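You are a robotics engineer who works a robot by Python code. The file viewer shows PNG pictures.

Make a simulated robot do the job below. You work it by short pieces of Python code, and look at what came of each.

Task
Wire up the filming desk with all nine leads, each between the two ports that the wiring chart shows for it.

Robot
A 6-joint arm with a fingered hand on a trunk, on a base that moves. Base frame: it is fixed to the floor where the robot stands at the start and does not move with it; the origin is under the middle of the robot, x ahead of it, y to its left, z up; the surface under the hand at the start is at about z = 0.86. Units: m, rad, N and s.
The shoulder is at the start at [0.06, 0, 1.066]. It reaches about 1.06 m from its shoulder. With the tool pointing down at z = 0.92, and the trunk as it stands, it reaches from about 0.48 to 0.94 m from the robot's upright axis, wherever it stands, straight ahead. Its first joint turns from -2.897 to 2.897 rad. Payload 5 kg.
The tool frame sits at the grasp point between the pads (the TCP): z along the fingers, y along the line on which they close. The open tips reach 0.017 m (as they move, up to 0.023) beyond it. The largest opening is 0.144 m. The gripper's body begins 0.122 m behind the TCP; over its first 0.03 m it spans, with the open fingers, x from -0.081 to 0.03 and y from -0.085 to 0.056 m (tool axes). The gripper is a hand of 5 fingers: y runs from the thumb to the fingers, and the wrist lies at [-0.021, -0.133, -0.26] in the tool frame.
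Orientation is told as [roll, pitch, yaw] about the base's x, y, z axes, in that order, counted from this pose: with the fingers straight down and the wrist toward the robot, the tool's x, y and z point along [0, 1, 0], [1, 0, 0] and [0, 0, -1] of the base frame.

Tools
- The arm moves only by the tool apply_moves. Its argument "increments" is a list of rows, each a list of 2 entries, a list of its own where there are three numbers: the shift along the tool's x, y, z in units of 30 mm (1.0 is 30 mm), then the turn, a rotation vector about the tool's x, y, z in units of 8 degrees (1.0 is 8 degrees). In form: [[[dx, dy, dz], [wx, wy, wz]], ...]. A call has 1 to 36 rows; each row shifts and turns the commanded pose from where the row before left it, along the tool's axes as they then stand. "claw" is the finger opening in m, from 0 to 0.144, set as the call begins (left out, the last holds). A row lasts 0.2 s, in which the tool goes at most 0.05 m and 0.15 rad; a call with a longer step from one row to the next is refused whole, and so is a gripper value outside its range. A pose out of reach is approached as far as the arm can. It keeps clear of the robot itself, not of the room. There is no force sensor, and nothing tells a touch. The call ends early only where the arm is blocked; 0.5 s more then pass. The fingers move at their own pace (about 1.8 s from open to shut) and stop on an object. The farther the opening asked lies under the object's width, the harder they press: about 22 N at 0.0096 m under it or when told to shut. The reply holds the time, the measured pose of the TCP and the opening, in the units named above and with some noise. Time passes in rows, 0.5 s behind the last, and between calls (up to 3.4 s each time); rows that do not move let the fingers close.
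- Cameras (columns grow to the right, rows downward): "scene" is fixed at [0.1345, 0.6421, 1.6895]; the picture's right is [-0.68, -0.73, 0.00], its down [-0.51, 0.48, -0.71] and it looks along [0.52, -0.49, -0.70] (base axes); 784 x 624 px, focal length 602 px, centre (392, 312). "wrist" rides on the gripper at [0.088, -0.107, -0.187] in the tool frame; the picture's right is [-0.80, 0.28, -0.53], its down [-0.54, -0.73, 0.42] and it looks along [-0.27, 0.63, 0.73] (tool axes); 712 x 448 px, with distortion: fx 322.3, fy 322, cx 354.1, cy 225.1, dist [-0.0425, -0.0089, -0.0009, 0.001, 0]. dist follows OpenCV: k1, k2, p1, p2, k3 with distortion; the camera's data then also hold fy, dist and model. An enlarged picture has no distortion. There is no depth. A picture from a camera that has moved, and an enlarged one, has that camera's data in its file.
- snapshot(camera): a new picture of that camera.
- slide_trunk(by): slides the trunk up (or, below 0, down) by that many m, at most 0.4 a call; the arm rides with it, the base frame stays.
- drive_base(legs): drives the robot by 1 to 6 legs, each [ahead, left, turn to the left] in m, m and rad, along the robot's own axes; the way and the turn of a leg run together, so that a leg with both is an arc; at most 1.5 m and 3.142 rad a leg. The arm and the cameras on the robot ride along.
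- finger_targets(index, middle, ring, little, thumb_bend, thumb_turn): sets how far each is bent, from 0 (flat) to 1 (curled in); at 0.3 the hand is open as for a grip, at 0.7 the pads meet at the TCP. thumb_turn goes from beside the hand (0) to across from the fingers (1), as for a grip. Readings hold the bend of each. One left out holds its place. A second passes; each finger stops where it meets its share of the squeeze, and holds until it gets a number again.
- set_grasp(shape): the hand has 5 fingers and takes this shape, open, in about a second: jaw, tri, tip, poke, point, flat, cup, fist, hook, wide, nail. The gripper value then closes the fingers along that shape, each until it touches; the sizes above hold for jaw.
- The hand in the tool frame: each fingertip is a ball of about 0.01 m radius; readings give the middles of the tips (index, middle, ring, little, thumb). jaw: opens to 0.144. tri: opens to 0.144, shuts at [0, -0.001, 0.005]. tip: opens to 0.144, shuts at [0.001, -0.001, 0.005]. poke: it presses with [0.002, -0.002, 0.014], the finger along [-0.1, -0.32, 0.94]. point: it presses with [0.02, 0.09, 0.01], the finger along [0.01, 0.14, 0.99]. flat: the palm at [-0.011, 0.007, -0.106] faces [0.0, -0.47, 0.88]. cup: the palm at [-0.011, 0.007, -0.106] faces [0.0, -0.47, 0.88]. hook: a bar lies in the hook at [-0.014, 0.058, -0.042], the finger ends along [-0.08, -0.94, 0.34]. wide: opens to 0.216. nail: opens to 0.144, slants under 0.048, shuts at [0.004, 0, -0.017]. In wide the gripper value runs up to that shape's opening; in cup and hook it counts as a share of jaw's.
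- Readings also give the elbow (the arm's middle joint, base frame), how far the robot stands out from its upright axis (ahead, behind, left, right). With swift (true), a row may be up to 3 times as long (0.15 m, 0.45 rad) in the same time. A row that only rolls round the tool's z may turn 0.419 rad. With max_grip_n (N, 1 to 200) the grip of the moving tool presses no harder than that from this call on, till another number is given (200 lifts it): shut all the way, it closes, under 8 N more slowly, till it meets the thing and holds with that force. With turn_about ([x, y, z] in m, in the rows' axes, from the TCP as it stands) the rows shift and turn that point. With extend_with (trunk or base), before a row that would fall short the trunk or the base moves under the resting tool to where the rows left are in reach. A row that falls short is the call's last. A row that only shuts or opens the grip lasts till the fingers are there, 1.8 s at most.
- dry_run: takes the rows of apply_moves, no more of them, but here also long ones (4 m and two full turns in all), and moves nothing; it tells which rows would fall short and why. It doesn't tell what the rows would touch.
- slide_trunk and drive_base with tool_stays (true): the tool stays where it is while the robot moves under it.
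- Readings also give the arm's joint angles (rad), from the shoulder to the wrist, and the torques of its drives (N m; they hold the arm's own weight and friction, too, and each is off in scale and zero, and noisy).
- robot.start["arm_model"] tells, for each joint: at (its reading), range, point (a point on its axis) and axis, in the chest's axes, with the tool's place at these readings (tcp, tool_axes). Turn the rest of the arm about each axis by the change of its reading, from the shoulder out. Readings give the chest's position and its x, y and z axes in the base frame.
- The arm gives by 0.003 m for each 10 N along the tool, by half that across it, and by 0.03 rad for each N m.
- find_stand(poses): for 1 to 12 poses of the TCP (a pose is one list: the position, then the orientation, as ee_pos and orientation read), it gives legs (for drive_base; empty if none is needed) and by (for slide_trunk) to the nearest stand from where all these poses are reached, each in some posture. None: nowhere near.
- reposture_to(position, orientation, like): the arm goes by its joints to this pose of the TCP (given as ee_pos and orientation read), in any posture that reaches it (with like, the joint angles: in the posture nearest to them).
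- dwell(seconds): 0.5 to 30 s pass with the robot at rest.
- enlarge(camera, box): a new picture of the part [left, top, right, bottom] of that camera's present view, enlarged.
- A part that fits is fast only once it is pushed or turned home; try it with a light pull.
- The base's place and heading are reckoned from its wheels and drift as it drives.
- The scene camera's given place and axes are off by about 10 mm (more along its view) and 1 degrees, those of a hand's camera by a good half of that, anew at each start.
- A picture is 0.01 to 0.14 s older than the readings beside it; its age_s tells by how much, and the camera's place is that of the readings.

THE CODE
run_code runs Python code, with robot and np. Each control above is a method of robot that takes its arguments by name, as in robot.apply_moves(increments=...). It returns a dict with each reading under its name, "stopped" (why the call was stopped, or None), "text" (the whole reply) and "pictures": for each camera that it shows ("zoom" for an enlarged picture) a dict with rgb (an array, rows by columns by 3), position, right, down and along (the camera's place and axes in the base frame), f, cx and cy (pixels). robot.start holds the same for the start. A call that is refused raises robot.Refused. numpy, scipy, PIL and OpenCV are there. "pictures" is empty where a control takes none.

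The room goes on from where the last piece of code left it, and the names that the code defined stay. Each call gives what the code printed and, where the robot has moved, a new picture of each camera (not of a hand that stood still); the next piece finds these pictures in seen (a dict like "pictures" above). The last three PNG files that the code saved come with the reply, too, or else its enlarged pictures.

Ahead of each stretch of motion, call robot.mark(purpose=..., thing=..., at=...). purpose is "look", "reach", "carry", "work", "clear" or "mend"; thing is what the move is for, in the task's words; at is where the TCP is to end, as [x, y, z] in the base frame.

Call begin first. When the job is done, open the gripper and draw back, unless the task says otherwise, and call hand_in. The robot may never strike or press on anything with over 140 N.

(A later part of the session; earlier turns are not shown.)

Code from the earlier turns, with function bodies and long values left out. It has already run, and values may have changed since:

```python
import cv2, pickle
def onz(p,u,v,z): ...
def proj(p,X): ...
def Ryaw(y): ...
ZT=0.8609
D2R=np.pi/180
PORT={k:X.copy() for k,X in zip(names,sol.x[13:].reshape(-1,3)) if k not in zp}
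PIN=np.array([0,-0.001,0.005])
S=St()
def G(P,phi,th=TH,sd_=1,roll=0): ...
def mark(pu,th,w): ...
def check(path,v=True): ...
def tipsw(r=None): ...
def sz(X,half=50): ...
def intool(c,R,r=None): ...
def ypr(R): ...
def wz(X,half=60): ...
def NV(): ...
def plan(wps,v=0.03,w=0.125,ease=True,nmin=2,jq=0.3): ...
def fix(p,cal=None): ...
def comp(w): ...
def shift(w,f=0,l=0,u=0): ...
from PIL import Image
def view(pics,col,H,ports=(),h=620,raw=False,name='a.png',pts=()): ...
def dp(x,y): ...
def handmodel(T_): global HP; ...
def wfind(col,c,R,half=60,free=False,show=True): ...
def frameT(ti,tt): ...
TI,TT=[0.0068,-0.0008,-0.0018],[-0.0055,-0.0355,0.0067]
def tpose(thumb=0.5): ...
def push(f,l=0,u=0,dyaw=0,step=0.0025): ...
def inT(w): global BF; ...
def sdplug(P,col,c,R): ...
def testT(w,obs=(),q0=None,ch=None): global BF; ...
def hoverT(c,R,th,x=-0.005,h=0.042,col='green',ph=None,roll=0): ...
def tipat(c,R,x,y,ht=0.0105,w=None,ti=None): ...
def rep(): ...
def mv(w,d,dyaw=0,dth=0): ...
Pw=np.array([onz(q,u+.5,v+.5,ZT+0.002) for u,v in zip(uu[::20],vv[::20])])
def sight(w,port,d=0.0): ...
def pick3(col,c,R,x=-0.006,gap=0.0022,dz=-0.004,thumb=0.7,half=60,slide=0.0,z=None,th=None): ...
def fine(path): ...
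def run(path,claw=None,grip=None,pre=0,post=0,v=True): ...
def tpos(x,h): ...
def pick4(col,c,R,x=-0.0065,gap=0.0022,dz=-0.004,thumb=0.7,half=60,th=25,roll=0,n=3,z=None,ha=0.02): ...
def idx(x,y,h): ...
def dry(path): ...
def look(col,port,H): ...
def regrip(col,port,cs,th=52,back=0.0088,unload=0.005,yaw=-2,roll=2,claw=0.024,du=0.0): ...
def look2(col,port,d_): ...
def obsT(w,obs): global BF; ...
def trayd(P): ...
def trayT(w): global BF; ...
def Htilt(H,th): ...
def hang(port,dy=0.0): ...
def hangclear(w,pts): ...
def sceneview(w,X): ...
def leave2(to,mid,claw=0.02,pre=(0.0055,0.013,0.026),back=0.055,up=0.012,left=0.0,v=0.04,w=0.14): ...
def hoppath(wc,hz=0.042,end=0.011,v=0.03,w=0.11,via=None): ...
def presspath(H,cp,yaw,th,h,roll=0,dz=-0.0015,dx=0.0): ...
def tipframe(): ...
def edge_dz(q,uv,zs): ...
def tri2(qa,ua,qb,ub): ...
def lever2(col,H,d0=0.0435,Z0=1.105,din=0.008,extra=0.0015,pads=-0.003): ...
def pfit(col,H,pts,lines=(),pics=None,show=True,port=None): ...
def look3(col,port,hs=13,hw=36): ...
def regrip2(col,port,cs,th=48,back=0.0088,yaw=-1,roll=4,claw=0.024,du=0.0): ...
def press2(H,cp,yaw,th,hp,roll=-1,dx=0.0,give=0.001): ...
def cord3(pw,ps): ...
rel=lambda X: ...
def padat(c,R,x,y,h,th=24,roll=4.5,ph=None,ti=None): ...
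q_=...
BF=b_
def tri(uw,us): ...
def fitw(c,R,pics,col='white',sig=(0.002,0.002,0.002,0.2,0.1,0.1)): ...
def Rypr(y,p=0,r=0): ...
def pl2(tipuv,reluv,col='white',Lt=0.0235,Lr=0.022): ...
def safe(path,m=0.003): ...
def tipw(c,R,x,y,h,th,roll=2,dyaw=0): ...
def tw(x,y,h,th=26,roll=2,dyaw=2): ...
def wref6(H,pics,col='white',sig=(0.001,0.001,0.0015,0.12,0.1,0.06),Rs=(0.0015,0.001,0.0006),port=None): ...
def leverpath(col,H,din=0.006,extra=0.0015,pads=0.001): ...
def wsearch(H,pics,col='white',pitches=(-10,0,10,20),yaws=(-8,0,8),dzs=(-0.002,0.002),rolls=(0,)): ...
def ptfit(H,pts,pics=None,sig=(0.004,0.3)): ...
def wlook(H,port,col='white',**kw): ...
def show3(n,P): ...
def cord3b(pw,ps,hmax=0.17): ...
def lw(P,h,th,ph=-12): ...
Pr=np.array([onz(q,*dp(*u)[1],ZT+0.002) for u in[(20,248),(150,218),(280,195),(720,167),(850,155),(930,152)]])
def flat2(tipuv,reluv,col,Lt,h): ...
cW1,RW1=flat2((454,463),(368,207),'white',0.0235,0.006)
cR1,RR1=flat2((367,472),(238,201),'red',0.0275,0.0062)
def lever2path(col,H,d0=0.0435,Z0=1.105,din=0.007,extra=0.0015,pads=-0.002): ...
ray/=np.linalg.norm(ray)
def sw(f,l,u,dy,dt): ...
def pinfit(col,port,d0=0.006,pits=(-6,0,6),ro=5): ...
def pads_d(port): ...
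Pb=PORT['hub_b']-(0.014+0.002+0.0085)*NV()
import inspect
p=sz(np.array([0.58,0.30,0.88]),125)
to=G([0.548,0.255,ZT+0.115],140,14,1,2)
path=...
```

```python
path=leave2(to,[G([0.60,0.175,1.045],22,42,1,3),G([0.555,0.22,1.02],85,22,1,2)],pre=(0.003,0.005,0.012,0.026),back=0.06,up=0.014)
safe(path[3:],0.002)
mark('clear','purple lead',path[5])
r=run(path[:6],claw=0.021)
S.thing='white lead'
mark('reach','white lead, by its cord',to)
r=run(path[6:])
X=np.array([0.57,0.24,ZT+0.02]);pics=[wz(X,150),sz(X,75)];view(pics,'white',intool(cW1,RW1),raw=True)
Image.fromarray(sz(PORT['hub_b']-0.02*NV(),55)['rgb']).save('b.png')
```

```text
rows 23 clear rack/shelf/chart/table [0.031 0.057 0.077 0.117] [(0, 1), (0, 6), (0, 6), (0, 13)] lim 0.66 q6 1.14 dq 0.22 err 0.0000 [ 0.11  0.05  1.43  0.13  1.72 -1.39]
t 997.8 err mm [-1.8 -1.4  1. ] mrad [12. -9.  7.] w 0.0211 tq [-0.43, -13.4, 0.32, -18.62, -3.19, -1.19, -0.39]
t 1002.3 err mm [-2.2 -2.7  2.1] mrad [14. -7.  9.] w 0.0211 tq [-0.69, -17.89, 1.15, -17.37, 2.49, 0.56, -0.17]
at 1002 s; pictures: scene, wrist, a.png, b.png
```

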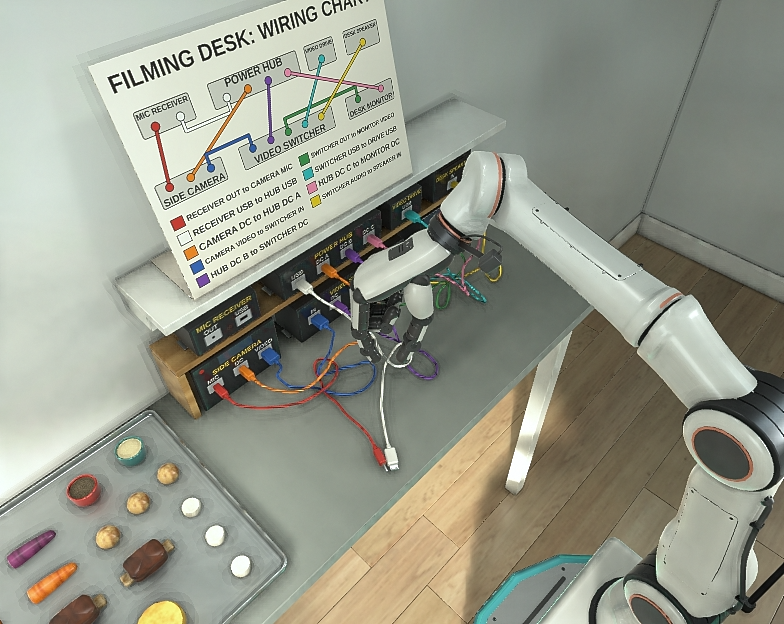

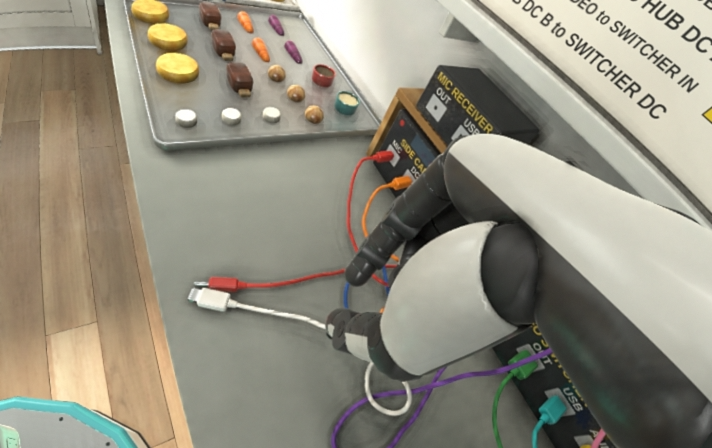

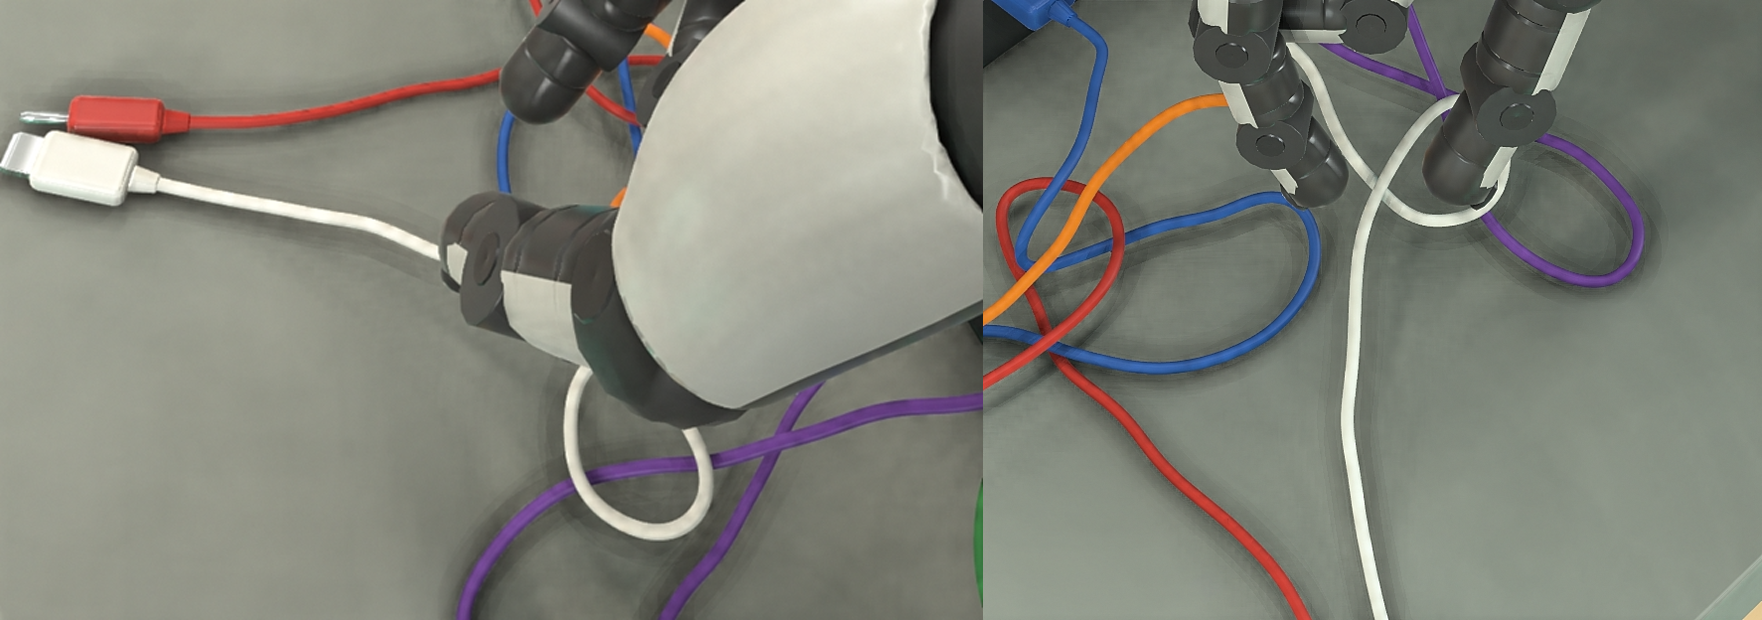

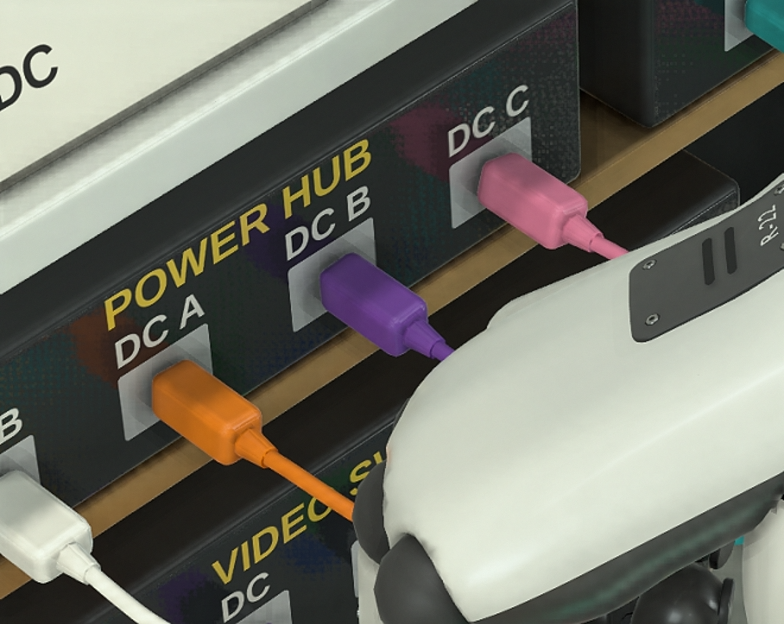

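```python
ps=[(1382,619),(1365,545),(1352,470),(1348,415),(1354,340),(1358,265),(1370,215),(1390,172),(1420,125),(1455,98)]
Pw=cord3b([(230,198),(300,211),(360,222),(400,235),(435,251)],ps);show3('white W1 side',Pw)
Pl=cord3b([(583,375),(572,410),(575,460),(600,510),(650,533),(695,510),(706,470),(692,432)],[(1290,40),(1320,90),(1350,150),(1390,198),(1420,217),(1460,217),(1495,195),(1505,165),(1490,115),(1455,98),(1420,125),(1390,172)]);show3('loop',Pl)
q_=fix(S.pics[1])
for u in ps[3:]:
    print(u,[onz(q_,*dp(*u)[1],ZT+h)[:2].round(3).tolist() for h in(0.01,0.025,0.04)])
Pr=np.array([onz(q_,*dp(*u)[1],ZT+0.002) for u in[(1305,619),(1275,565),(1225,515),(1165,465),(1120,410),(1065,365)]]);show3('red',Pr)
Pb=np.array([onz(q_,*dp(*u)[1],ZT+0.002) for u in[(1100,361),(1170,368),(1250,345),(1305,290),(1314,240),(1280,197)]]);show3('blue',Pb)
```

```text
Traceback (most recent call last):
  File "code657", line 2, in <module>
    Pw=cord3b([(230,198),(300,211),(360,222),(400,235),(435,251)],ps);show3('white W1 side',Pw)
  File "code604", line 4, in cord3b
    uv=dp(*u)[1];X=np.array([onz(Pw,uv[0],uv[1],ZT+h) for h in np.arange(0,hmax,0.0005)]);U=np.array([proj(Ps,x) for x in X])
                             ~~~^^^^^^^^^^^^^^^^^^^^^
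  File "code4", line 12, in onz
    o,d=ray(p,u,v); return o+d*(z-o[2])/d[2]
        ~~~^^^^^^^
TypeError: 'numpy.ndarray' object is not callable
at 1002 s; pictures: none, as the robot has not moved
```

```python
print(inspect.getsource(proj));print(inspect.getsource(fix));print(ray)
import linecache
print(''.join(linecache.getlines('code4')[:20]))
# any other helper overwritten?
import re,types
names=set()
for k,v in list(linecache.cache.items()):
    if k.startswith('code'):
        for l in linecache.getlines(k):
            m=re.match(r'def (\w+)\(',l)
            if m: names.add(m.group(1))
print([n for n in names if not isinstance(globals().get(n),types.FunctionType)])
```

```text
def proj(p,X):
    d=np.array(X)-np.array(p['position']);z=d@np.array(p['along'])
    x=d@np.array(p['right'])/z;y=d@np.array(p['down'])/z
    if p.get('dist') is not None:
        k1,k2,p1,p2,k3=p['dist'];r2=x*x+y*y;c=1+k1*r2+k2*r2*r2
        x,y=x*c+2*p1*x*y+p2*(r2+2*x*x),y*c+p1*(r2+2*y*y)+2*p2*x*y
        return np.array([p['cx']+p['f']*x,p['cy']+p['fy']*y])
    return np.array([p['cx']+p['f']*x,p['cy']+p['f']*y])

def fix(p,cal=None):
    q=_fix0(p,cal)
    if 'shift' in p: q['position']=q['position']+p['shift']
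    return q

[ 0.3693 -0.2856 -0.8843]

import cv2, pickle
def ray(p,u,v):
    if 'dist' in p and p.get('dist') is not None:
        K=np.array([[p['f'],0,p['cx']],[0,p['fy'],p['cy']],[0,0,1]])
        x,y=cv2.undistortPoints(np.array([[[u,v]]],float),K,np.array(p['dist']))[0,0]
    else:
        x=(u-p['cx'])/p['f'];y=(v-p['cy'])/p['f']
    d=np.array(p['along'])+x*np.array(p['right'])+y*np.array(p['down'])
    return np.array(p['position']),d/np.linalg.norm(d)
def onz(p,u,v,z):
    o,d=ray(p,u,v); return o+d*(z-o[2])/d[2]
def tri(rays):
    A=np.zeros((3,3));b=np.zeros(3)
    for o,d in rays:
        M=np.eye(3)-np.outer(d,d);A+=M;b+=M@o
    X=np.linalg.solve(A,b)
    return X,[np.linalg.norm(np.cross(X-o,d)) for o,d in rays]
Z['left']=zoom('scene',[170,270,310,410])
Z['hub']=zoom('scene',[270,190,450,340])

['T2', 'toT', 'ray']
at 1002 s; pictures: none, as the robot has not moved
```

```python
def ray(p,u,v):
    if 'dist' in p and p.get('dist') is not None:
        K=np.array([[p['f'],0,p['cx']],[0,p['fy'],p['cy']],[0,0,1]])
        x,y=cv2.undistortPoints(np.array([[[u,v]]],float),K,np.array(p['dist']))[0,0]
    else:
        x=(u-p['cx'])/p['f'];y=(v-p['cy'])/p['f']
    d=np.array(p['along'])+x*np.array(p['right'])+y*np.array(p['down'])
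    return np.array(p['position']),d/np.linalg.norm(d)
ps=[(1382,619),(1365,545),(1352,470),(1348,415),(1354,340),(1358,265),(1370,215),(1390,172),(1420,125),(1455,98)]
Pw=cord3b([(230,198),(300,211),(360,222),(400,235),(435,251)],ps);show3('white W1 side',Pw)
Pl=cord3b([(583,375),(572,410),(575,460),(600,510),(650,533),(695,510),(706,470),(692,432)],[(1290,40),(1320,90),(1350,150),(1390,198),(1420,217),(1460,217),(1495,195),(1505,165),(1490,115),(1455,98),(1420,125),(1390,172)]);show3('loop',Pl)
q_=fix(S.pics[1])
for u in ps[3:]:
    print(u,[onz(q_,*dp(*u)[1],ZT+h)[:2].round(3).tolist() for h in(0.01,0.025,0.04)])
Pr=np.array([onz(q_,*dp(*u)[1],ZT+0.002) for u in[(1305,619),(1275,565),(1225,515),(1165,465),(1120,410),(1065,365)]]);show3('red',Pr)
Pb=np.array([onz(q_,*dp(*u)[1],ZT+0.002) for u in[(1100,361),(1170,368),(1250,345),(1305,290),(1314,240),(1280,197)]]);show3('blue',Pb)
```

```text
px [0, 0, 0, 0, 0]
white W1 side [(0.506, 0.3, 6), (0.524, 0.288, 9), (0.54, 0.277, 15), (0.549, 0.268, 18), (0.557, 0.26, 20)]
px [0, 0, 0, 2, 0, 0, 0, 0]
loop [(0.55, 0.205, 99), (0.575, 0.202, 30), (0.568, 0.19, 34), (0.578, 0.175, 15), (0.587, 0.164, 21), (0.595, 0.165, 36), (0.598, 0.173, 46), (0.595, 0.183, 54)]
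(1348, 415) [[0.55, 0.268], [0.543, 0.275], [0.535, 0.282]]
(1354, 340) [[0.571, 0.247], [0.562, 0.254], [0.554, 0.261]]
(1358, 265) [[0.592, 0.225], [0.583, 0.233], [0.575, 0.24]]
(1370, 215) [[0.605, 0.208], [0.596, 0.216], [0.587, 0.224]]
(1390, 172) [[0.613, 0.19], [0.604, 0.199], [0.595, 0.207]]
(1420, 125) [[0.621, 0.169], [0.612, 0.177], [0.603, 0.186]]
(1455, 98) [[0.622, 0.152], [0.613, 0.161], [0.604, 0.17]]
red [(0.509, 0.324, 2), (0.529, 0.318, 2), (0.554, 0.317, 2), (0.581, 0.319, 2), (0.606, 0.316, 2), (0.632, 0.317, 2)]
blue [(0.626, 0.308, 2), (0.608, 0.294, 2), (0.597, 0.269, 2), (0.601, 0.241, 2), (0.615, 0.225, 2), (0.636, 0.22, 2)]
at 1002 s; pictures: none, as the robot has not moved
```

```python
wpin=G([0.562,0.2545,ZT+0.0205],134,14,1,2)
wc=comp(wpin)
path=plan([mv(wc,[-2,0,35]),wc],v=0.03);safe(path,0.003);dry(path)
mark('reach','white lead, by its cord',wpin)
r=run(path,claw=0.019)
X=wpin[:3];pics=[wz(X,70),sz(X,45)];view(pics,'white',intool(cW1,RW1),raw=True)
print((1000*(tipsw()[[0,4]]-[0,0,ZT])).round(1))
```

```text
rows 5 clear rack/shelf/chart/table [0.087 0.073 0.092 0.028] [(4, 15), (0, 15), (0, 15), (4, 2)] lim 0.89 q6 1.39 dq 0.12 err 0.0000 [ 0.09  0.03  1.68  0.26  1.39 -1.29]
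dry: every row is in reach
t 1003.5 err mm [-3.6  0.9  0.4] mrad [14. -8.  7.] w 0.0192 tq [-0.43, -17.96, 0.56, -17.14, 2.24, 0.38, -0.06]
[[576.4 272.2  18. ]
 [547.1 244.   18.7]]
at 1004 s; pictures: scene, wrist, a.png
```

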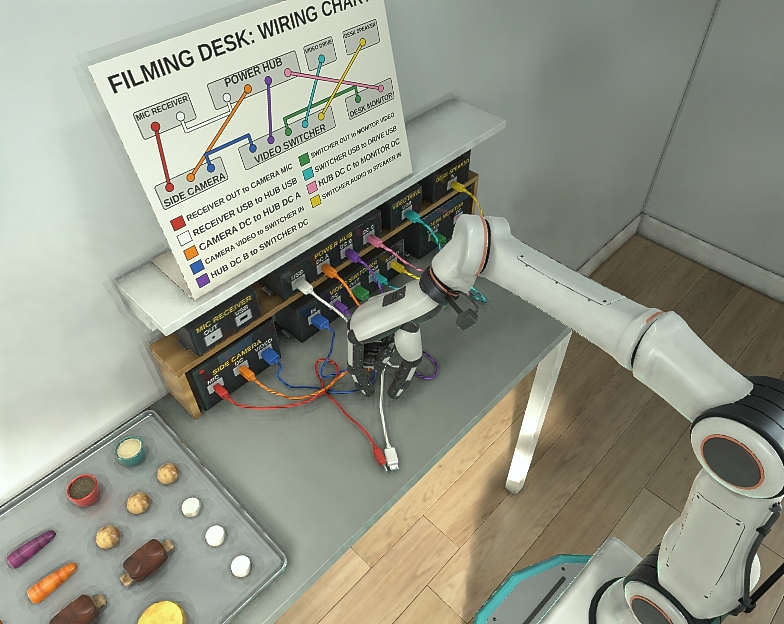

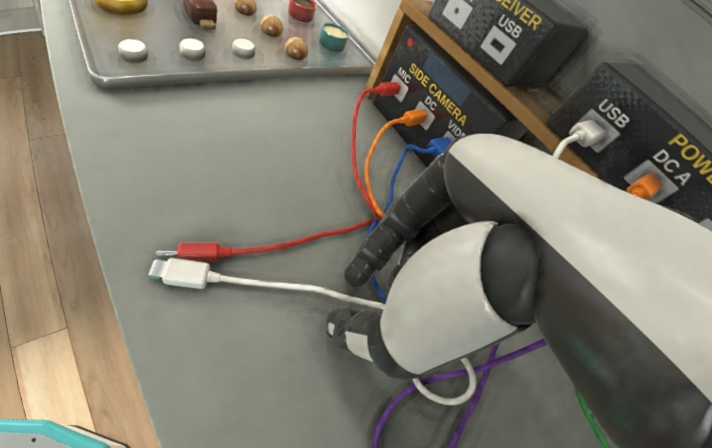

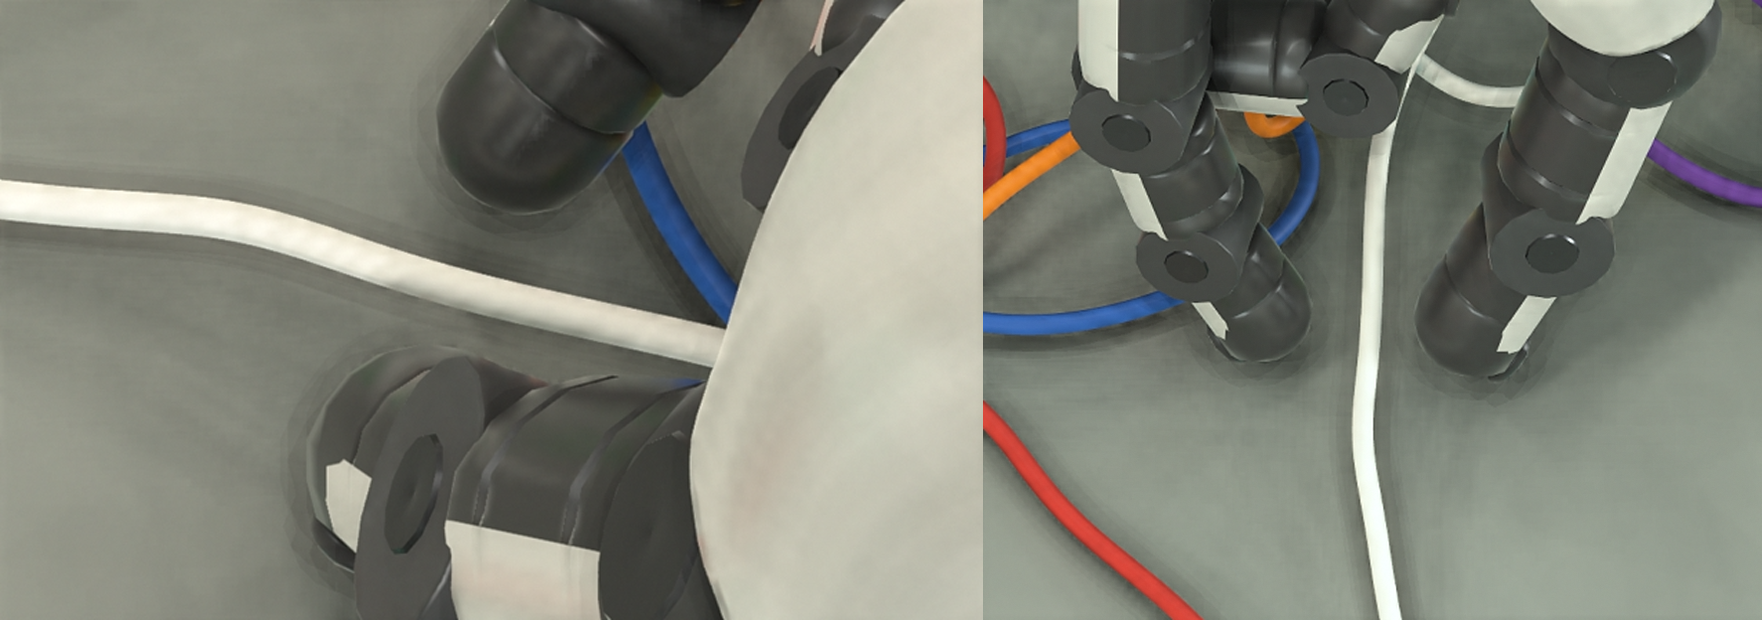

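```python
mark('carry','white lead, by its cord',G([0.567,0.183,ZT+0.026],122,14,1,2))
r=run([S.w.copy()],claw=0,grip=14)
print(r['gripper_width'])
path=plan([G([0.568,0.235,ZT+0.033],131,14,1,2),G([0.568,0.182,ZT+0.028],121,14,1,2)],v=0.02);safe(path)
r=run(path)
X=np.array([0.52,0.27,ZT+0.01]);pics=[wz(X,130),sz(X,75)];view(pics,'white',intool(cW1,RW1),raw=True)
```

```text
t 1004.9 err mm [-3.6  0.9  0.7] mrad [16. -9.  8.] w 0.0001 tq [-0.61, -16.76, 0.8, -17.42, 2.14, 0.42, -0.18]
0.0001
rows 6 clear rack/shelf/chart/table [0.086 0.103 0.121 0.034] [(0, 15), (1, 17), (1, 17), (0, 2)] lim 0.84 q6 1.34 dq 0.04 err 0.0000 [ 0.24 -0.03  1.72  0.28  1.34 -1.22]
t 1006.6 err mm [-0.5 -0.5  1.9] mrad [17. -2. 11.] w 0.0001 tq [-0.55, -17.06, 0.72, -18.51, 2.18, 0.14, -0.15]
at 1007 s; pictures: scene, wrist, a.png
```

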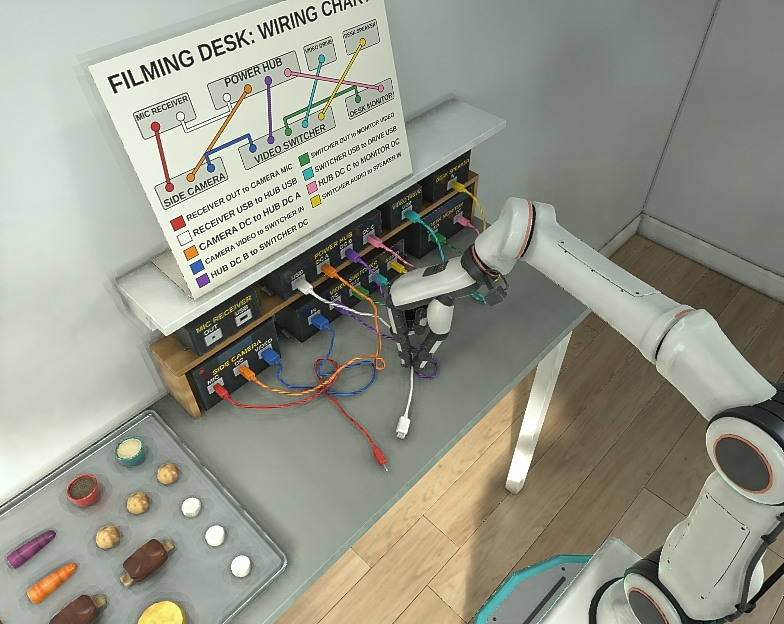

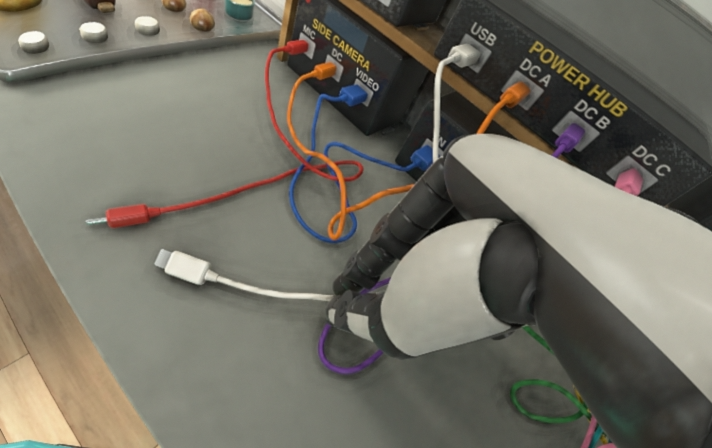

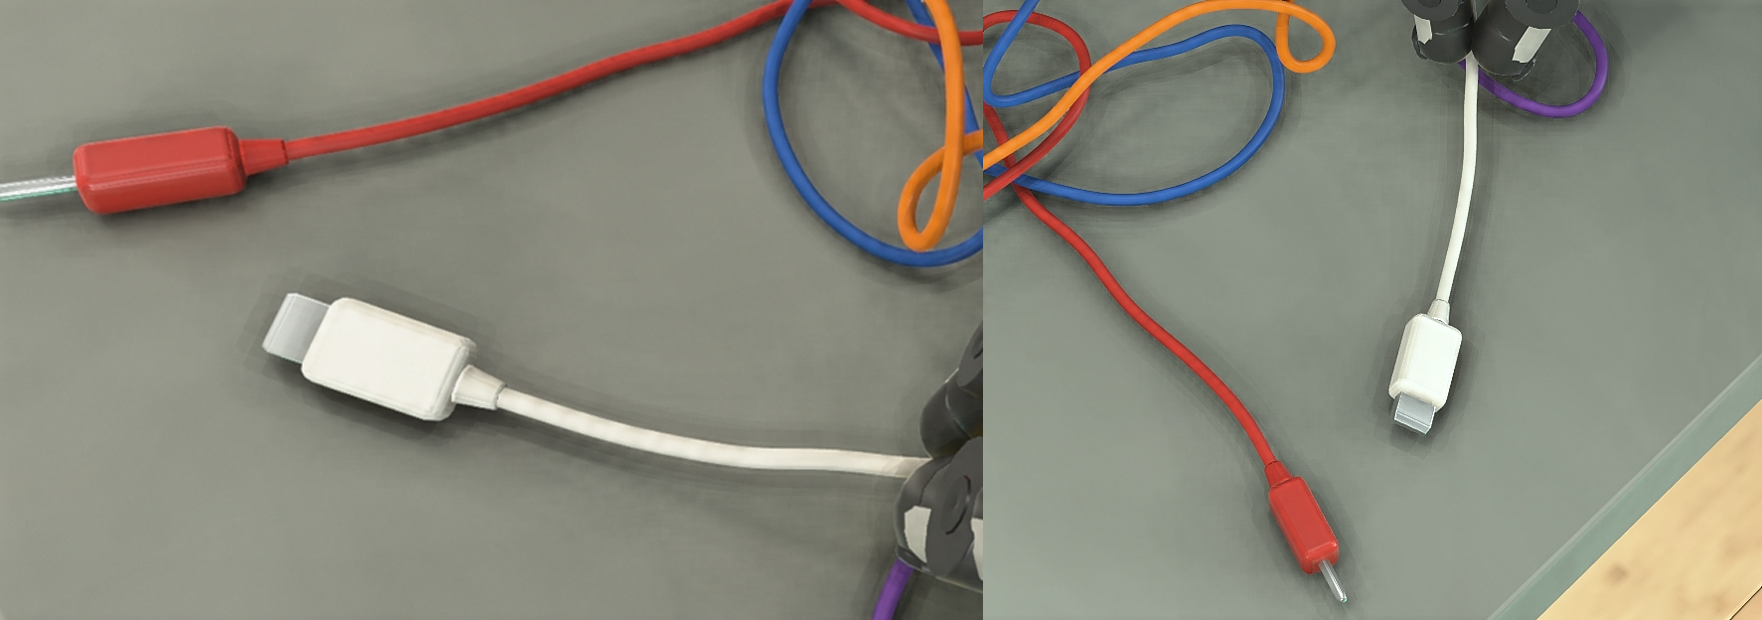

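```python
cW1,RW1=pl2(((277,322),(1412,424)),((500,396),(1441,303)))
cW1,RW1=fitw(cW1,RW1,S.pics,sig=(0.002,0.002,0.002,0.3,0.1,0.1));print(cW1,ypr(RW1),1000*(cW1[2]-ZT))
view(S.pics,'white',intool(cW1,RW1))
```

```text
c [0.4956 0.2705 0.8715] h 10.3 [124.1   0.6   0. ] len 44.2 e 0.3 0.2
fit d [ 0.1  0.  -0.4] [ 1.1 -0.6 -0.8] +- [0.1 0.1 0.3] [1.5 0.9 0.4] n [122, 82, 116, 67] rms 0.13
[0.4956 0.2706 0.8711] [123.4  -0.1   1.1] 9.815982590819061
at 1007 s; pictures: a.png
```

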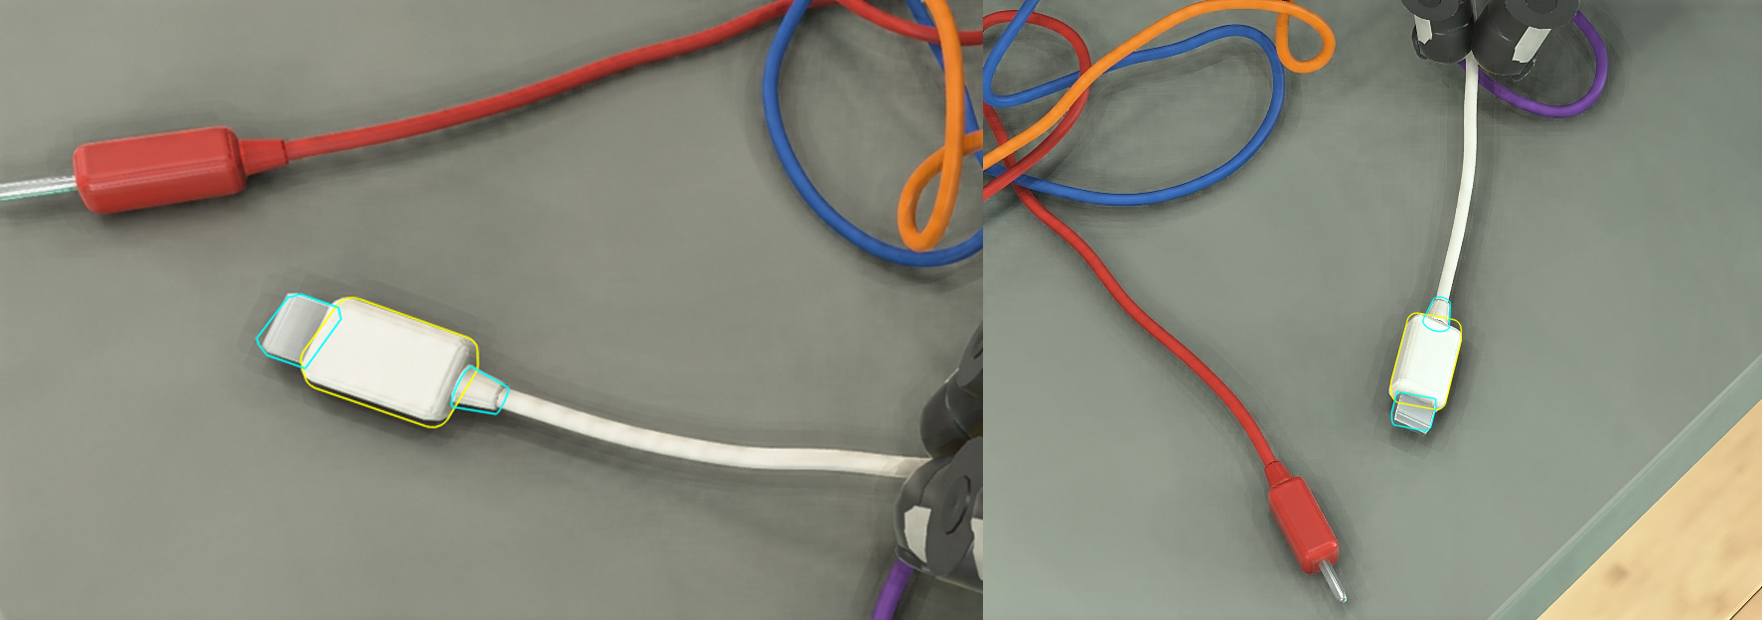

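```python
RW1=Ryaw(124*D2R);cW1[2]=ZT+0.006
wT=hoverT(cW1,RW1,24,col='white',h=0.045,x=-0.008,roll=3);testT(wT)
to=inT(wT);w0=S.w.copy()
first=[w0.copy(),mv(w0,[0,0,6])];S.w=first[-1]
try: path=first+plan([mv(w0,[-8,12,30]),mv(to,[12,-18,12]),to],v=0.03)
finally: S.w=w0
safe(path);dry(path)
mark('reach','white lead, free plug',to)
r=run(path,claw=0.02)
frameT(TI,TT);handmodel(True);tpose(0.53)
pics=[wz(cW1,75),sz(cW1,40)];view(pics,'white',intool(cW1,RW1))
```

```text
[124.  24.   1.   3.] clear [0.128 0.129 0.136 0.041] [16 17 19  2] q [-0.03  0.04  1.56 -0.15  1.63 -0.69] e 0.000 obs []
rows 10 clear rack/shelf/chart/table [0.1   0.108 0.123 0.034] [(0, 15), (6, 17), (6, 17), (9, 2)] lim 0.84 q6 1.34 dq 0.12 err 0.0000 [-0.03  0.04  1.56 -0.15  1.63 -0.69]
dry: every row is in reach
t 1010.5 err mm [-3.5 -0.1  1.5] mrad [11. -2.  9.] w 0.0209 tq [-0.15, -18.39, 0.57, -17.92, 1.32, 0.15, -0.24]
t 1011.8 [0.0073, -0.0019, -0.0022] [-0.0024, -0.0414, 0.0051]
at 1012 s; pictures: scene, wrist, a.png
```

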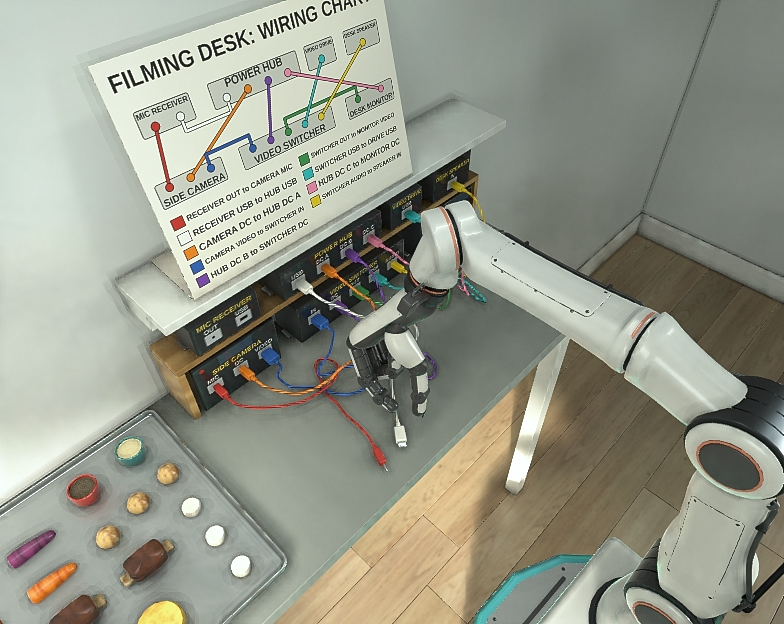

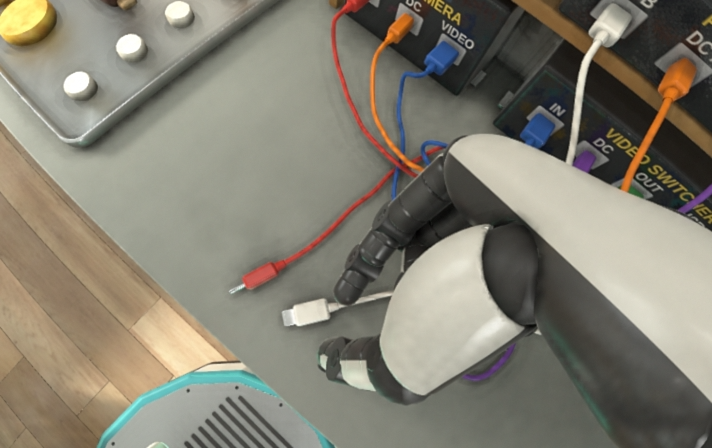

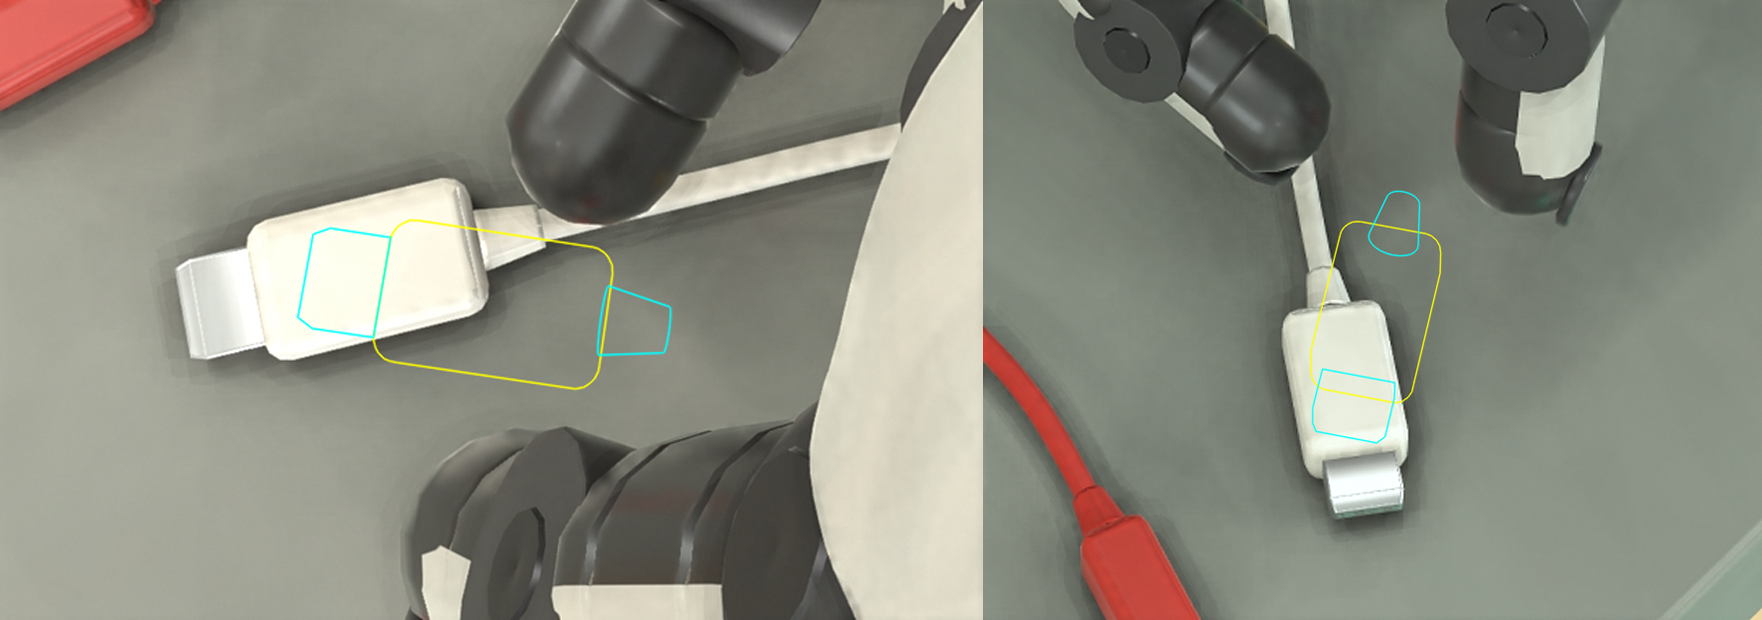

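```python
cW1,RW1=pl2(((190,310),(1368,503)),((543,228),(1322,270)))
cW1,RW1=fitw(cW1,RW1,S.pics[:1],sig=(0.002,0.002,0.0008,0.02,0.02,0.1));print(cW1,ypr(RW1),1000*(cW1[2]-ZT))
view(S.pics,'white',intool(cW1,RW1),name='b.png')
cR1,RR1=wfind('red',cR1,RR1)
for x in(-0.0085,): 
    Xi=cW1+RW1@np.array([x,-0.0202,0]);print('index gap to red',sdplug(np.array([Xi+[0,0,0.003]]),'red',cR1,RR1) if False else np.linalg.norm((Xi-cR1)[:2]))
```

```text
c [0.4889 0.2845 0.8692] h 8.0 [145.4   0.4   0. ] len 44.1 e 0.2 0.1
fit d [ 0.5 -0.1 -0.3] [0.  0.3 0.3] +- [0.2 0.1 0.7] [1.1 1.1 0.4] n [126, 83] rms 0.08
[0.4885 0.2848 0.8689] [145.7   0.7   0. ] 7.709165964471243
fit d [ 0.3 -0.1 -0.5] [-0.2  0.1  0.1] +- [0.2 0.3 1.3] [0.9 1.1 0.4] n [130, 85] rms 0.06
red [0.4811 0.3356 0.8675] h 6.3 [162.6   0.1   0.2]
tips in plug frame [[-49.4, 46.7, 40.1], [-22.0, 77.2, 45.3]]
index gap to red 0.04662675302650964
at 1012 s; pictures: b.png, a.png
```

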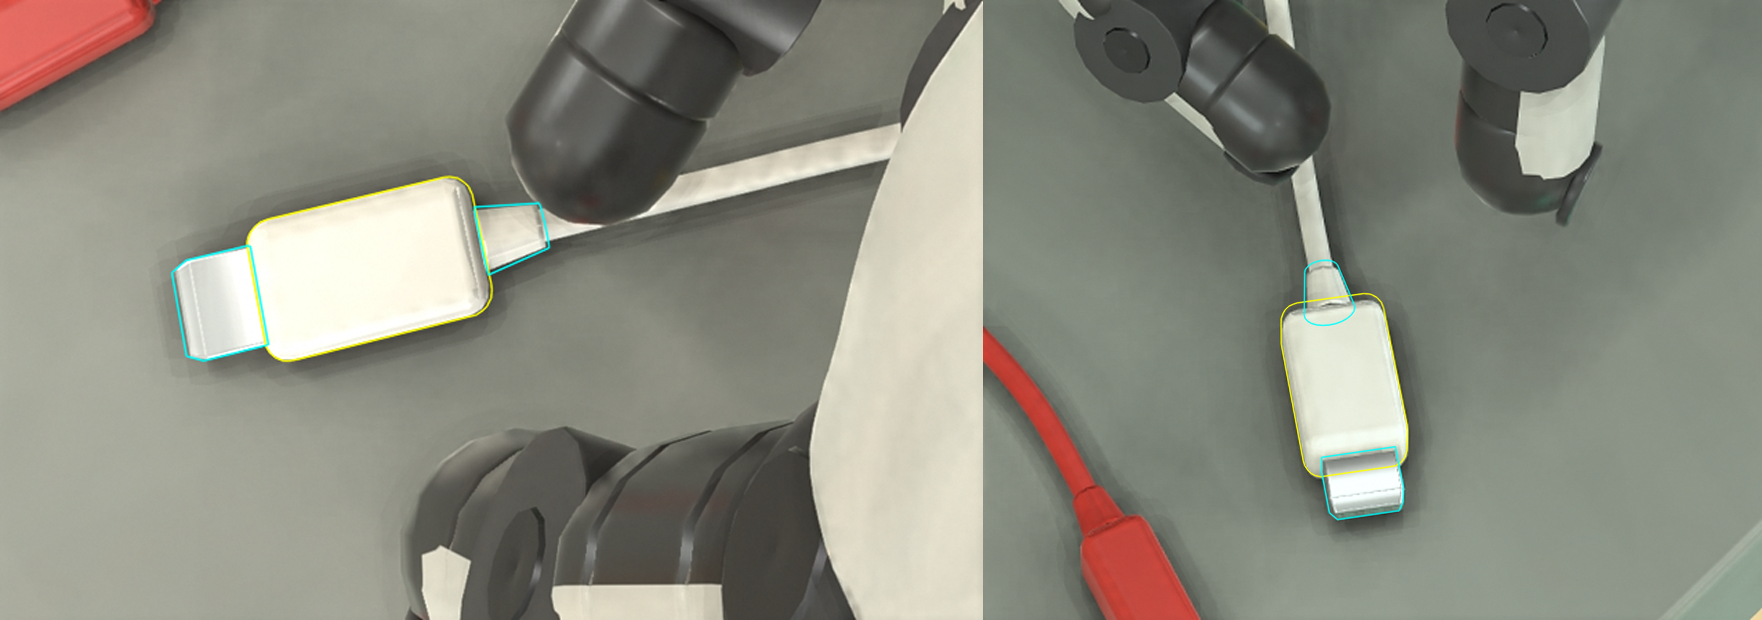

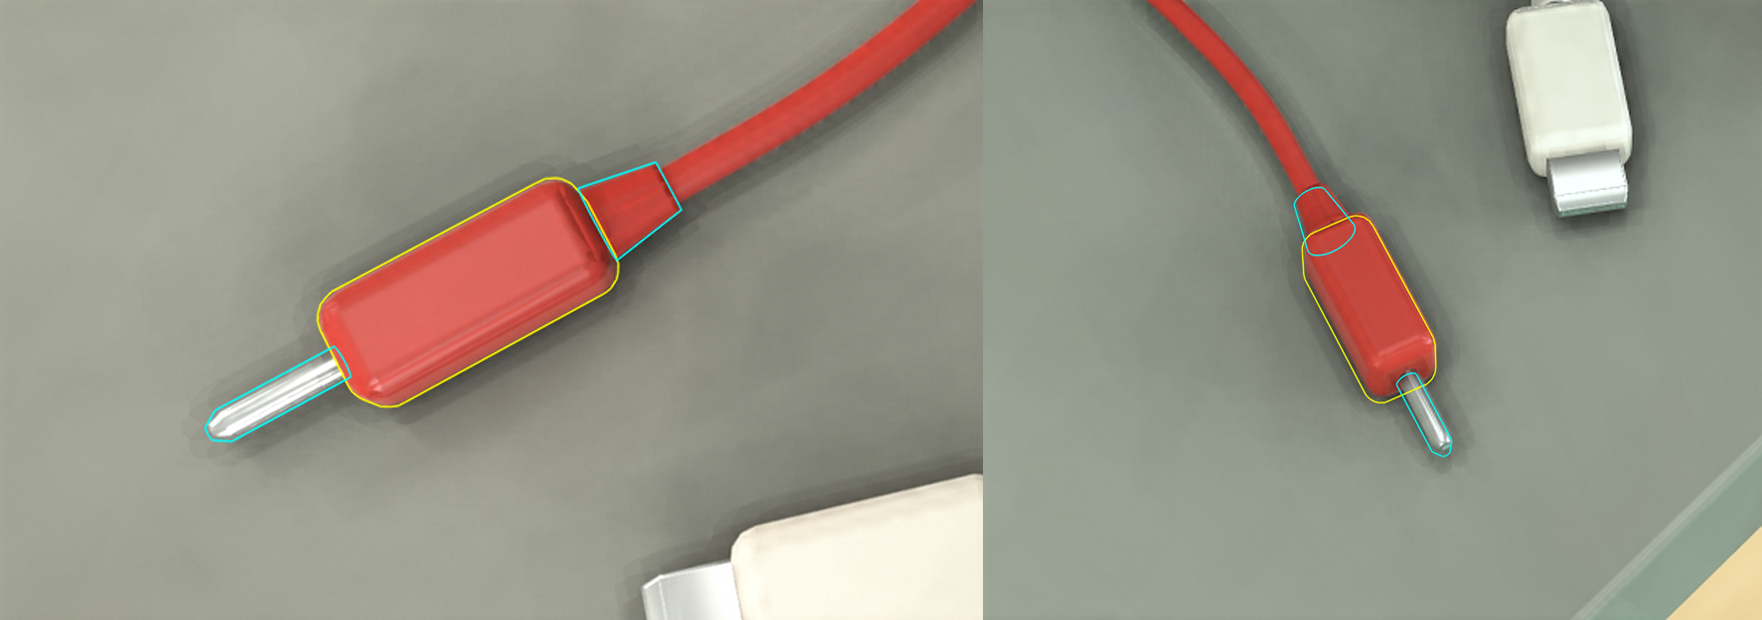

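```python
ks=sorted([k for k in linecache.cache if re.fullmatch(r'code\d+',k)],key=lambda k:int(k[4:]))
hit=[k for k in ks if "pick4('white'" in ''.join(linecache.getlines(k))];print(hit)
i0=ks.index(hit[-1])
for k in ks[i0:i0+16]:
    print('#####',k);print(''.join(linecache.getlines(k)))
```

```text
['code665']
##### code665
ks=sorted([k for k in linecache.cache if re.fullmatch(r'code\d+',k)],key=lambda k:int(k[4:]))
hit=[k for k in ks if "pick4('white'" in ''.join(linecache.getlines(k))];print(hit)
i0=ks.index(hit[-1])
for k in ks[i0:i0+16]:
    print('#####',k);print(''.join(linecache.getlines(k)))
at 1012 s; pictures: none, as the robot has not moved
```

```python
src={k:''.join(linecache.getlines(k)) for k in ks}
print(len(ks),ks[:3],ks[-3:])
print('white',[k for k in ks if "white" in src[k]][-70:])
print('press2',[k for k in ks if "press2(" in src[k]])
print('pick4',[k for k in ks if "pick4(" in src[k]])
print('lever',[k for k in ks if "leverpath(" in src[k] or "lever2path(" in src[k]])
```

```text
666 ['code0', 'code1', 'code2'] ['code663', 'code664', 'code665']
white ['code9', 'code12', 'code15', 'code30', 'code499', 'code519', 'code524', 'code525', 'code528', 'code529', 'code530', 'code546', 'code547', 'code549', 'code550', 'code551', 'code552', 'code553', 'code554', 'code555', 'code557', 'code558', 'code559', 'code560', 'code561', 'code562', 'code563', 'code564', 'code565', 'code566', 'code567', 'code568', 'code569', 'code570', 'code571', 'code572', 'code573', 'code574', 'code576', 'code578', 'code579', 'code580', 'code581', 'code582', 'code583', 'code585', 'code587', 'code590', 'code591', 'code592', 'code593', 'code596', 'code604', 'code626', 'code627', 'code632', 'code635', 'code656', 'code657', 'code659', 'code660', 'code661', 'code662', 'code663', 'code664',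 'code665']
press2 ['code500', 'code526', 'code567', 'code620', 'code628']
pick4 ['code344', 'code404', 'code430', 'code455', 'code498', 'code616', 'code665']
lever ['code573', 'code631']
at 1012 s; pictures: none, as the robot has not moved
```

```python
c=cW1.copy();RW=Ryaw(ypr(RW1)[0]*D2R)
# slide the estimate along the wrist camera's ray down to the true height
qq=fix(wz(c,60));dr=(c-qq['position']);dr/=np.linalg.norm(dr);c=c+dr*((ZT+0.0068-c[2])/dr[2]);c[2]=ZT+0.006;print(c)
S.thing='white lead, free plug'
w=S.w.copy();w[3]=145.7;w[4]=24;w[6]=4.5;w=tipat(c,RW,-0.0085,-0.0202,w=w);check([w])
H=pick4('white',c,RW,x=-0.0085,dz=-0.004,th=24,roll=4.5,n=4,ha=0.022)
```

```text
[0.4885 0.2848 0.8672]
rows 1 clear rack/shelf/chart/table [0.113 0.088 0.098 0.004] [(0, 15), (0, 36), (0, 36), (0, 2)] lim 1.05 q6 1.71 dq 0.32 err 0.0000 [-0.1   0.16  1.51 -0.16  1.71 -1.03]
rows 8 clear rack/shelf/chart/table [ 0.113  0.088  0.097 -0.   ] [(3, 15), (7, 36), (7, 36), (7, 2)] lim 1.03 q6 1.66 dq 0.09 err 0.0000 [-0.1   0.16  1.52 -0.16  1.7  -1.03]
t 1013.9 err mm [-1.3  0.5  3.1] mrad [18. -4. 12.] w 0.0252 tq [0.11, -19.33, 0.59, -16.13, 1.37, 0.48, -0.29]
[-2.4 -0.2 -0.1] [ 8.7 13.7] [0.0084, -0.0031, -0.0024]
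1015.2 [0.0076, -0.0027, -0.0021] [-0.0038, -0.0312, 0.0068] [0.74, 1.0, 1.0, 1.0, 0.7, 1.0] F [-1.3  0.4 -4.5] h [11.2 11.1] dist 32.0 0.018
fit d [ 0.5 -0.7 -0. ] [-0.  -0.   0.7] +- [1.1 1.9 1.2] [1.7 1.7 9.8] n [6] rms 0.12
white [0.4734 0.2941 1.0723] h 211.0 [-149.    -0.7   -0.7]
tips in plug frame (mm) [[-34.6, 18.1, -199.2], [-5.9, 32.1, -199.5]]
tilt 30.5
at 1015 s; pictures: scene, wrist, a.png
```

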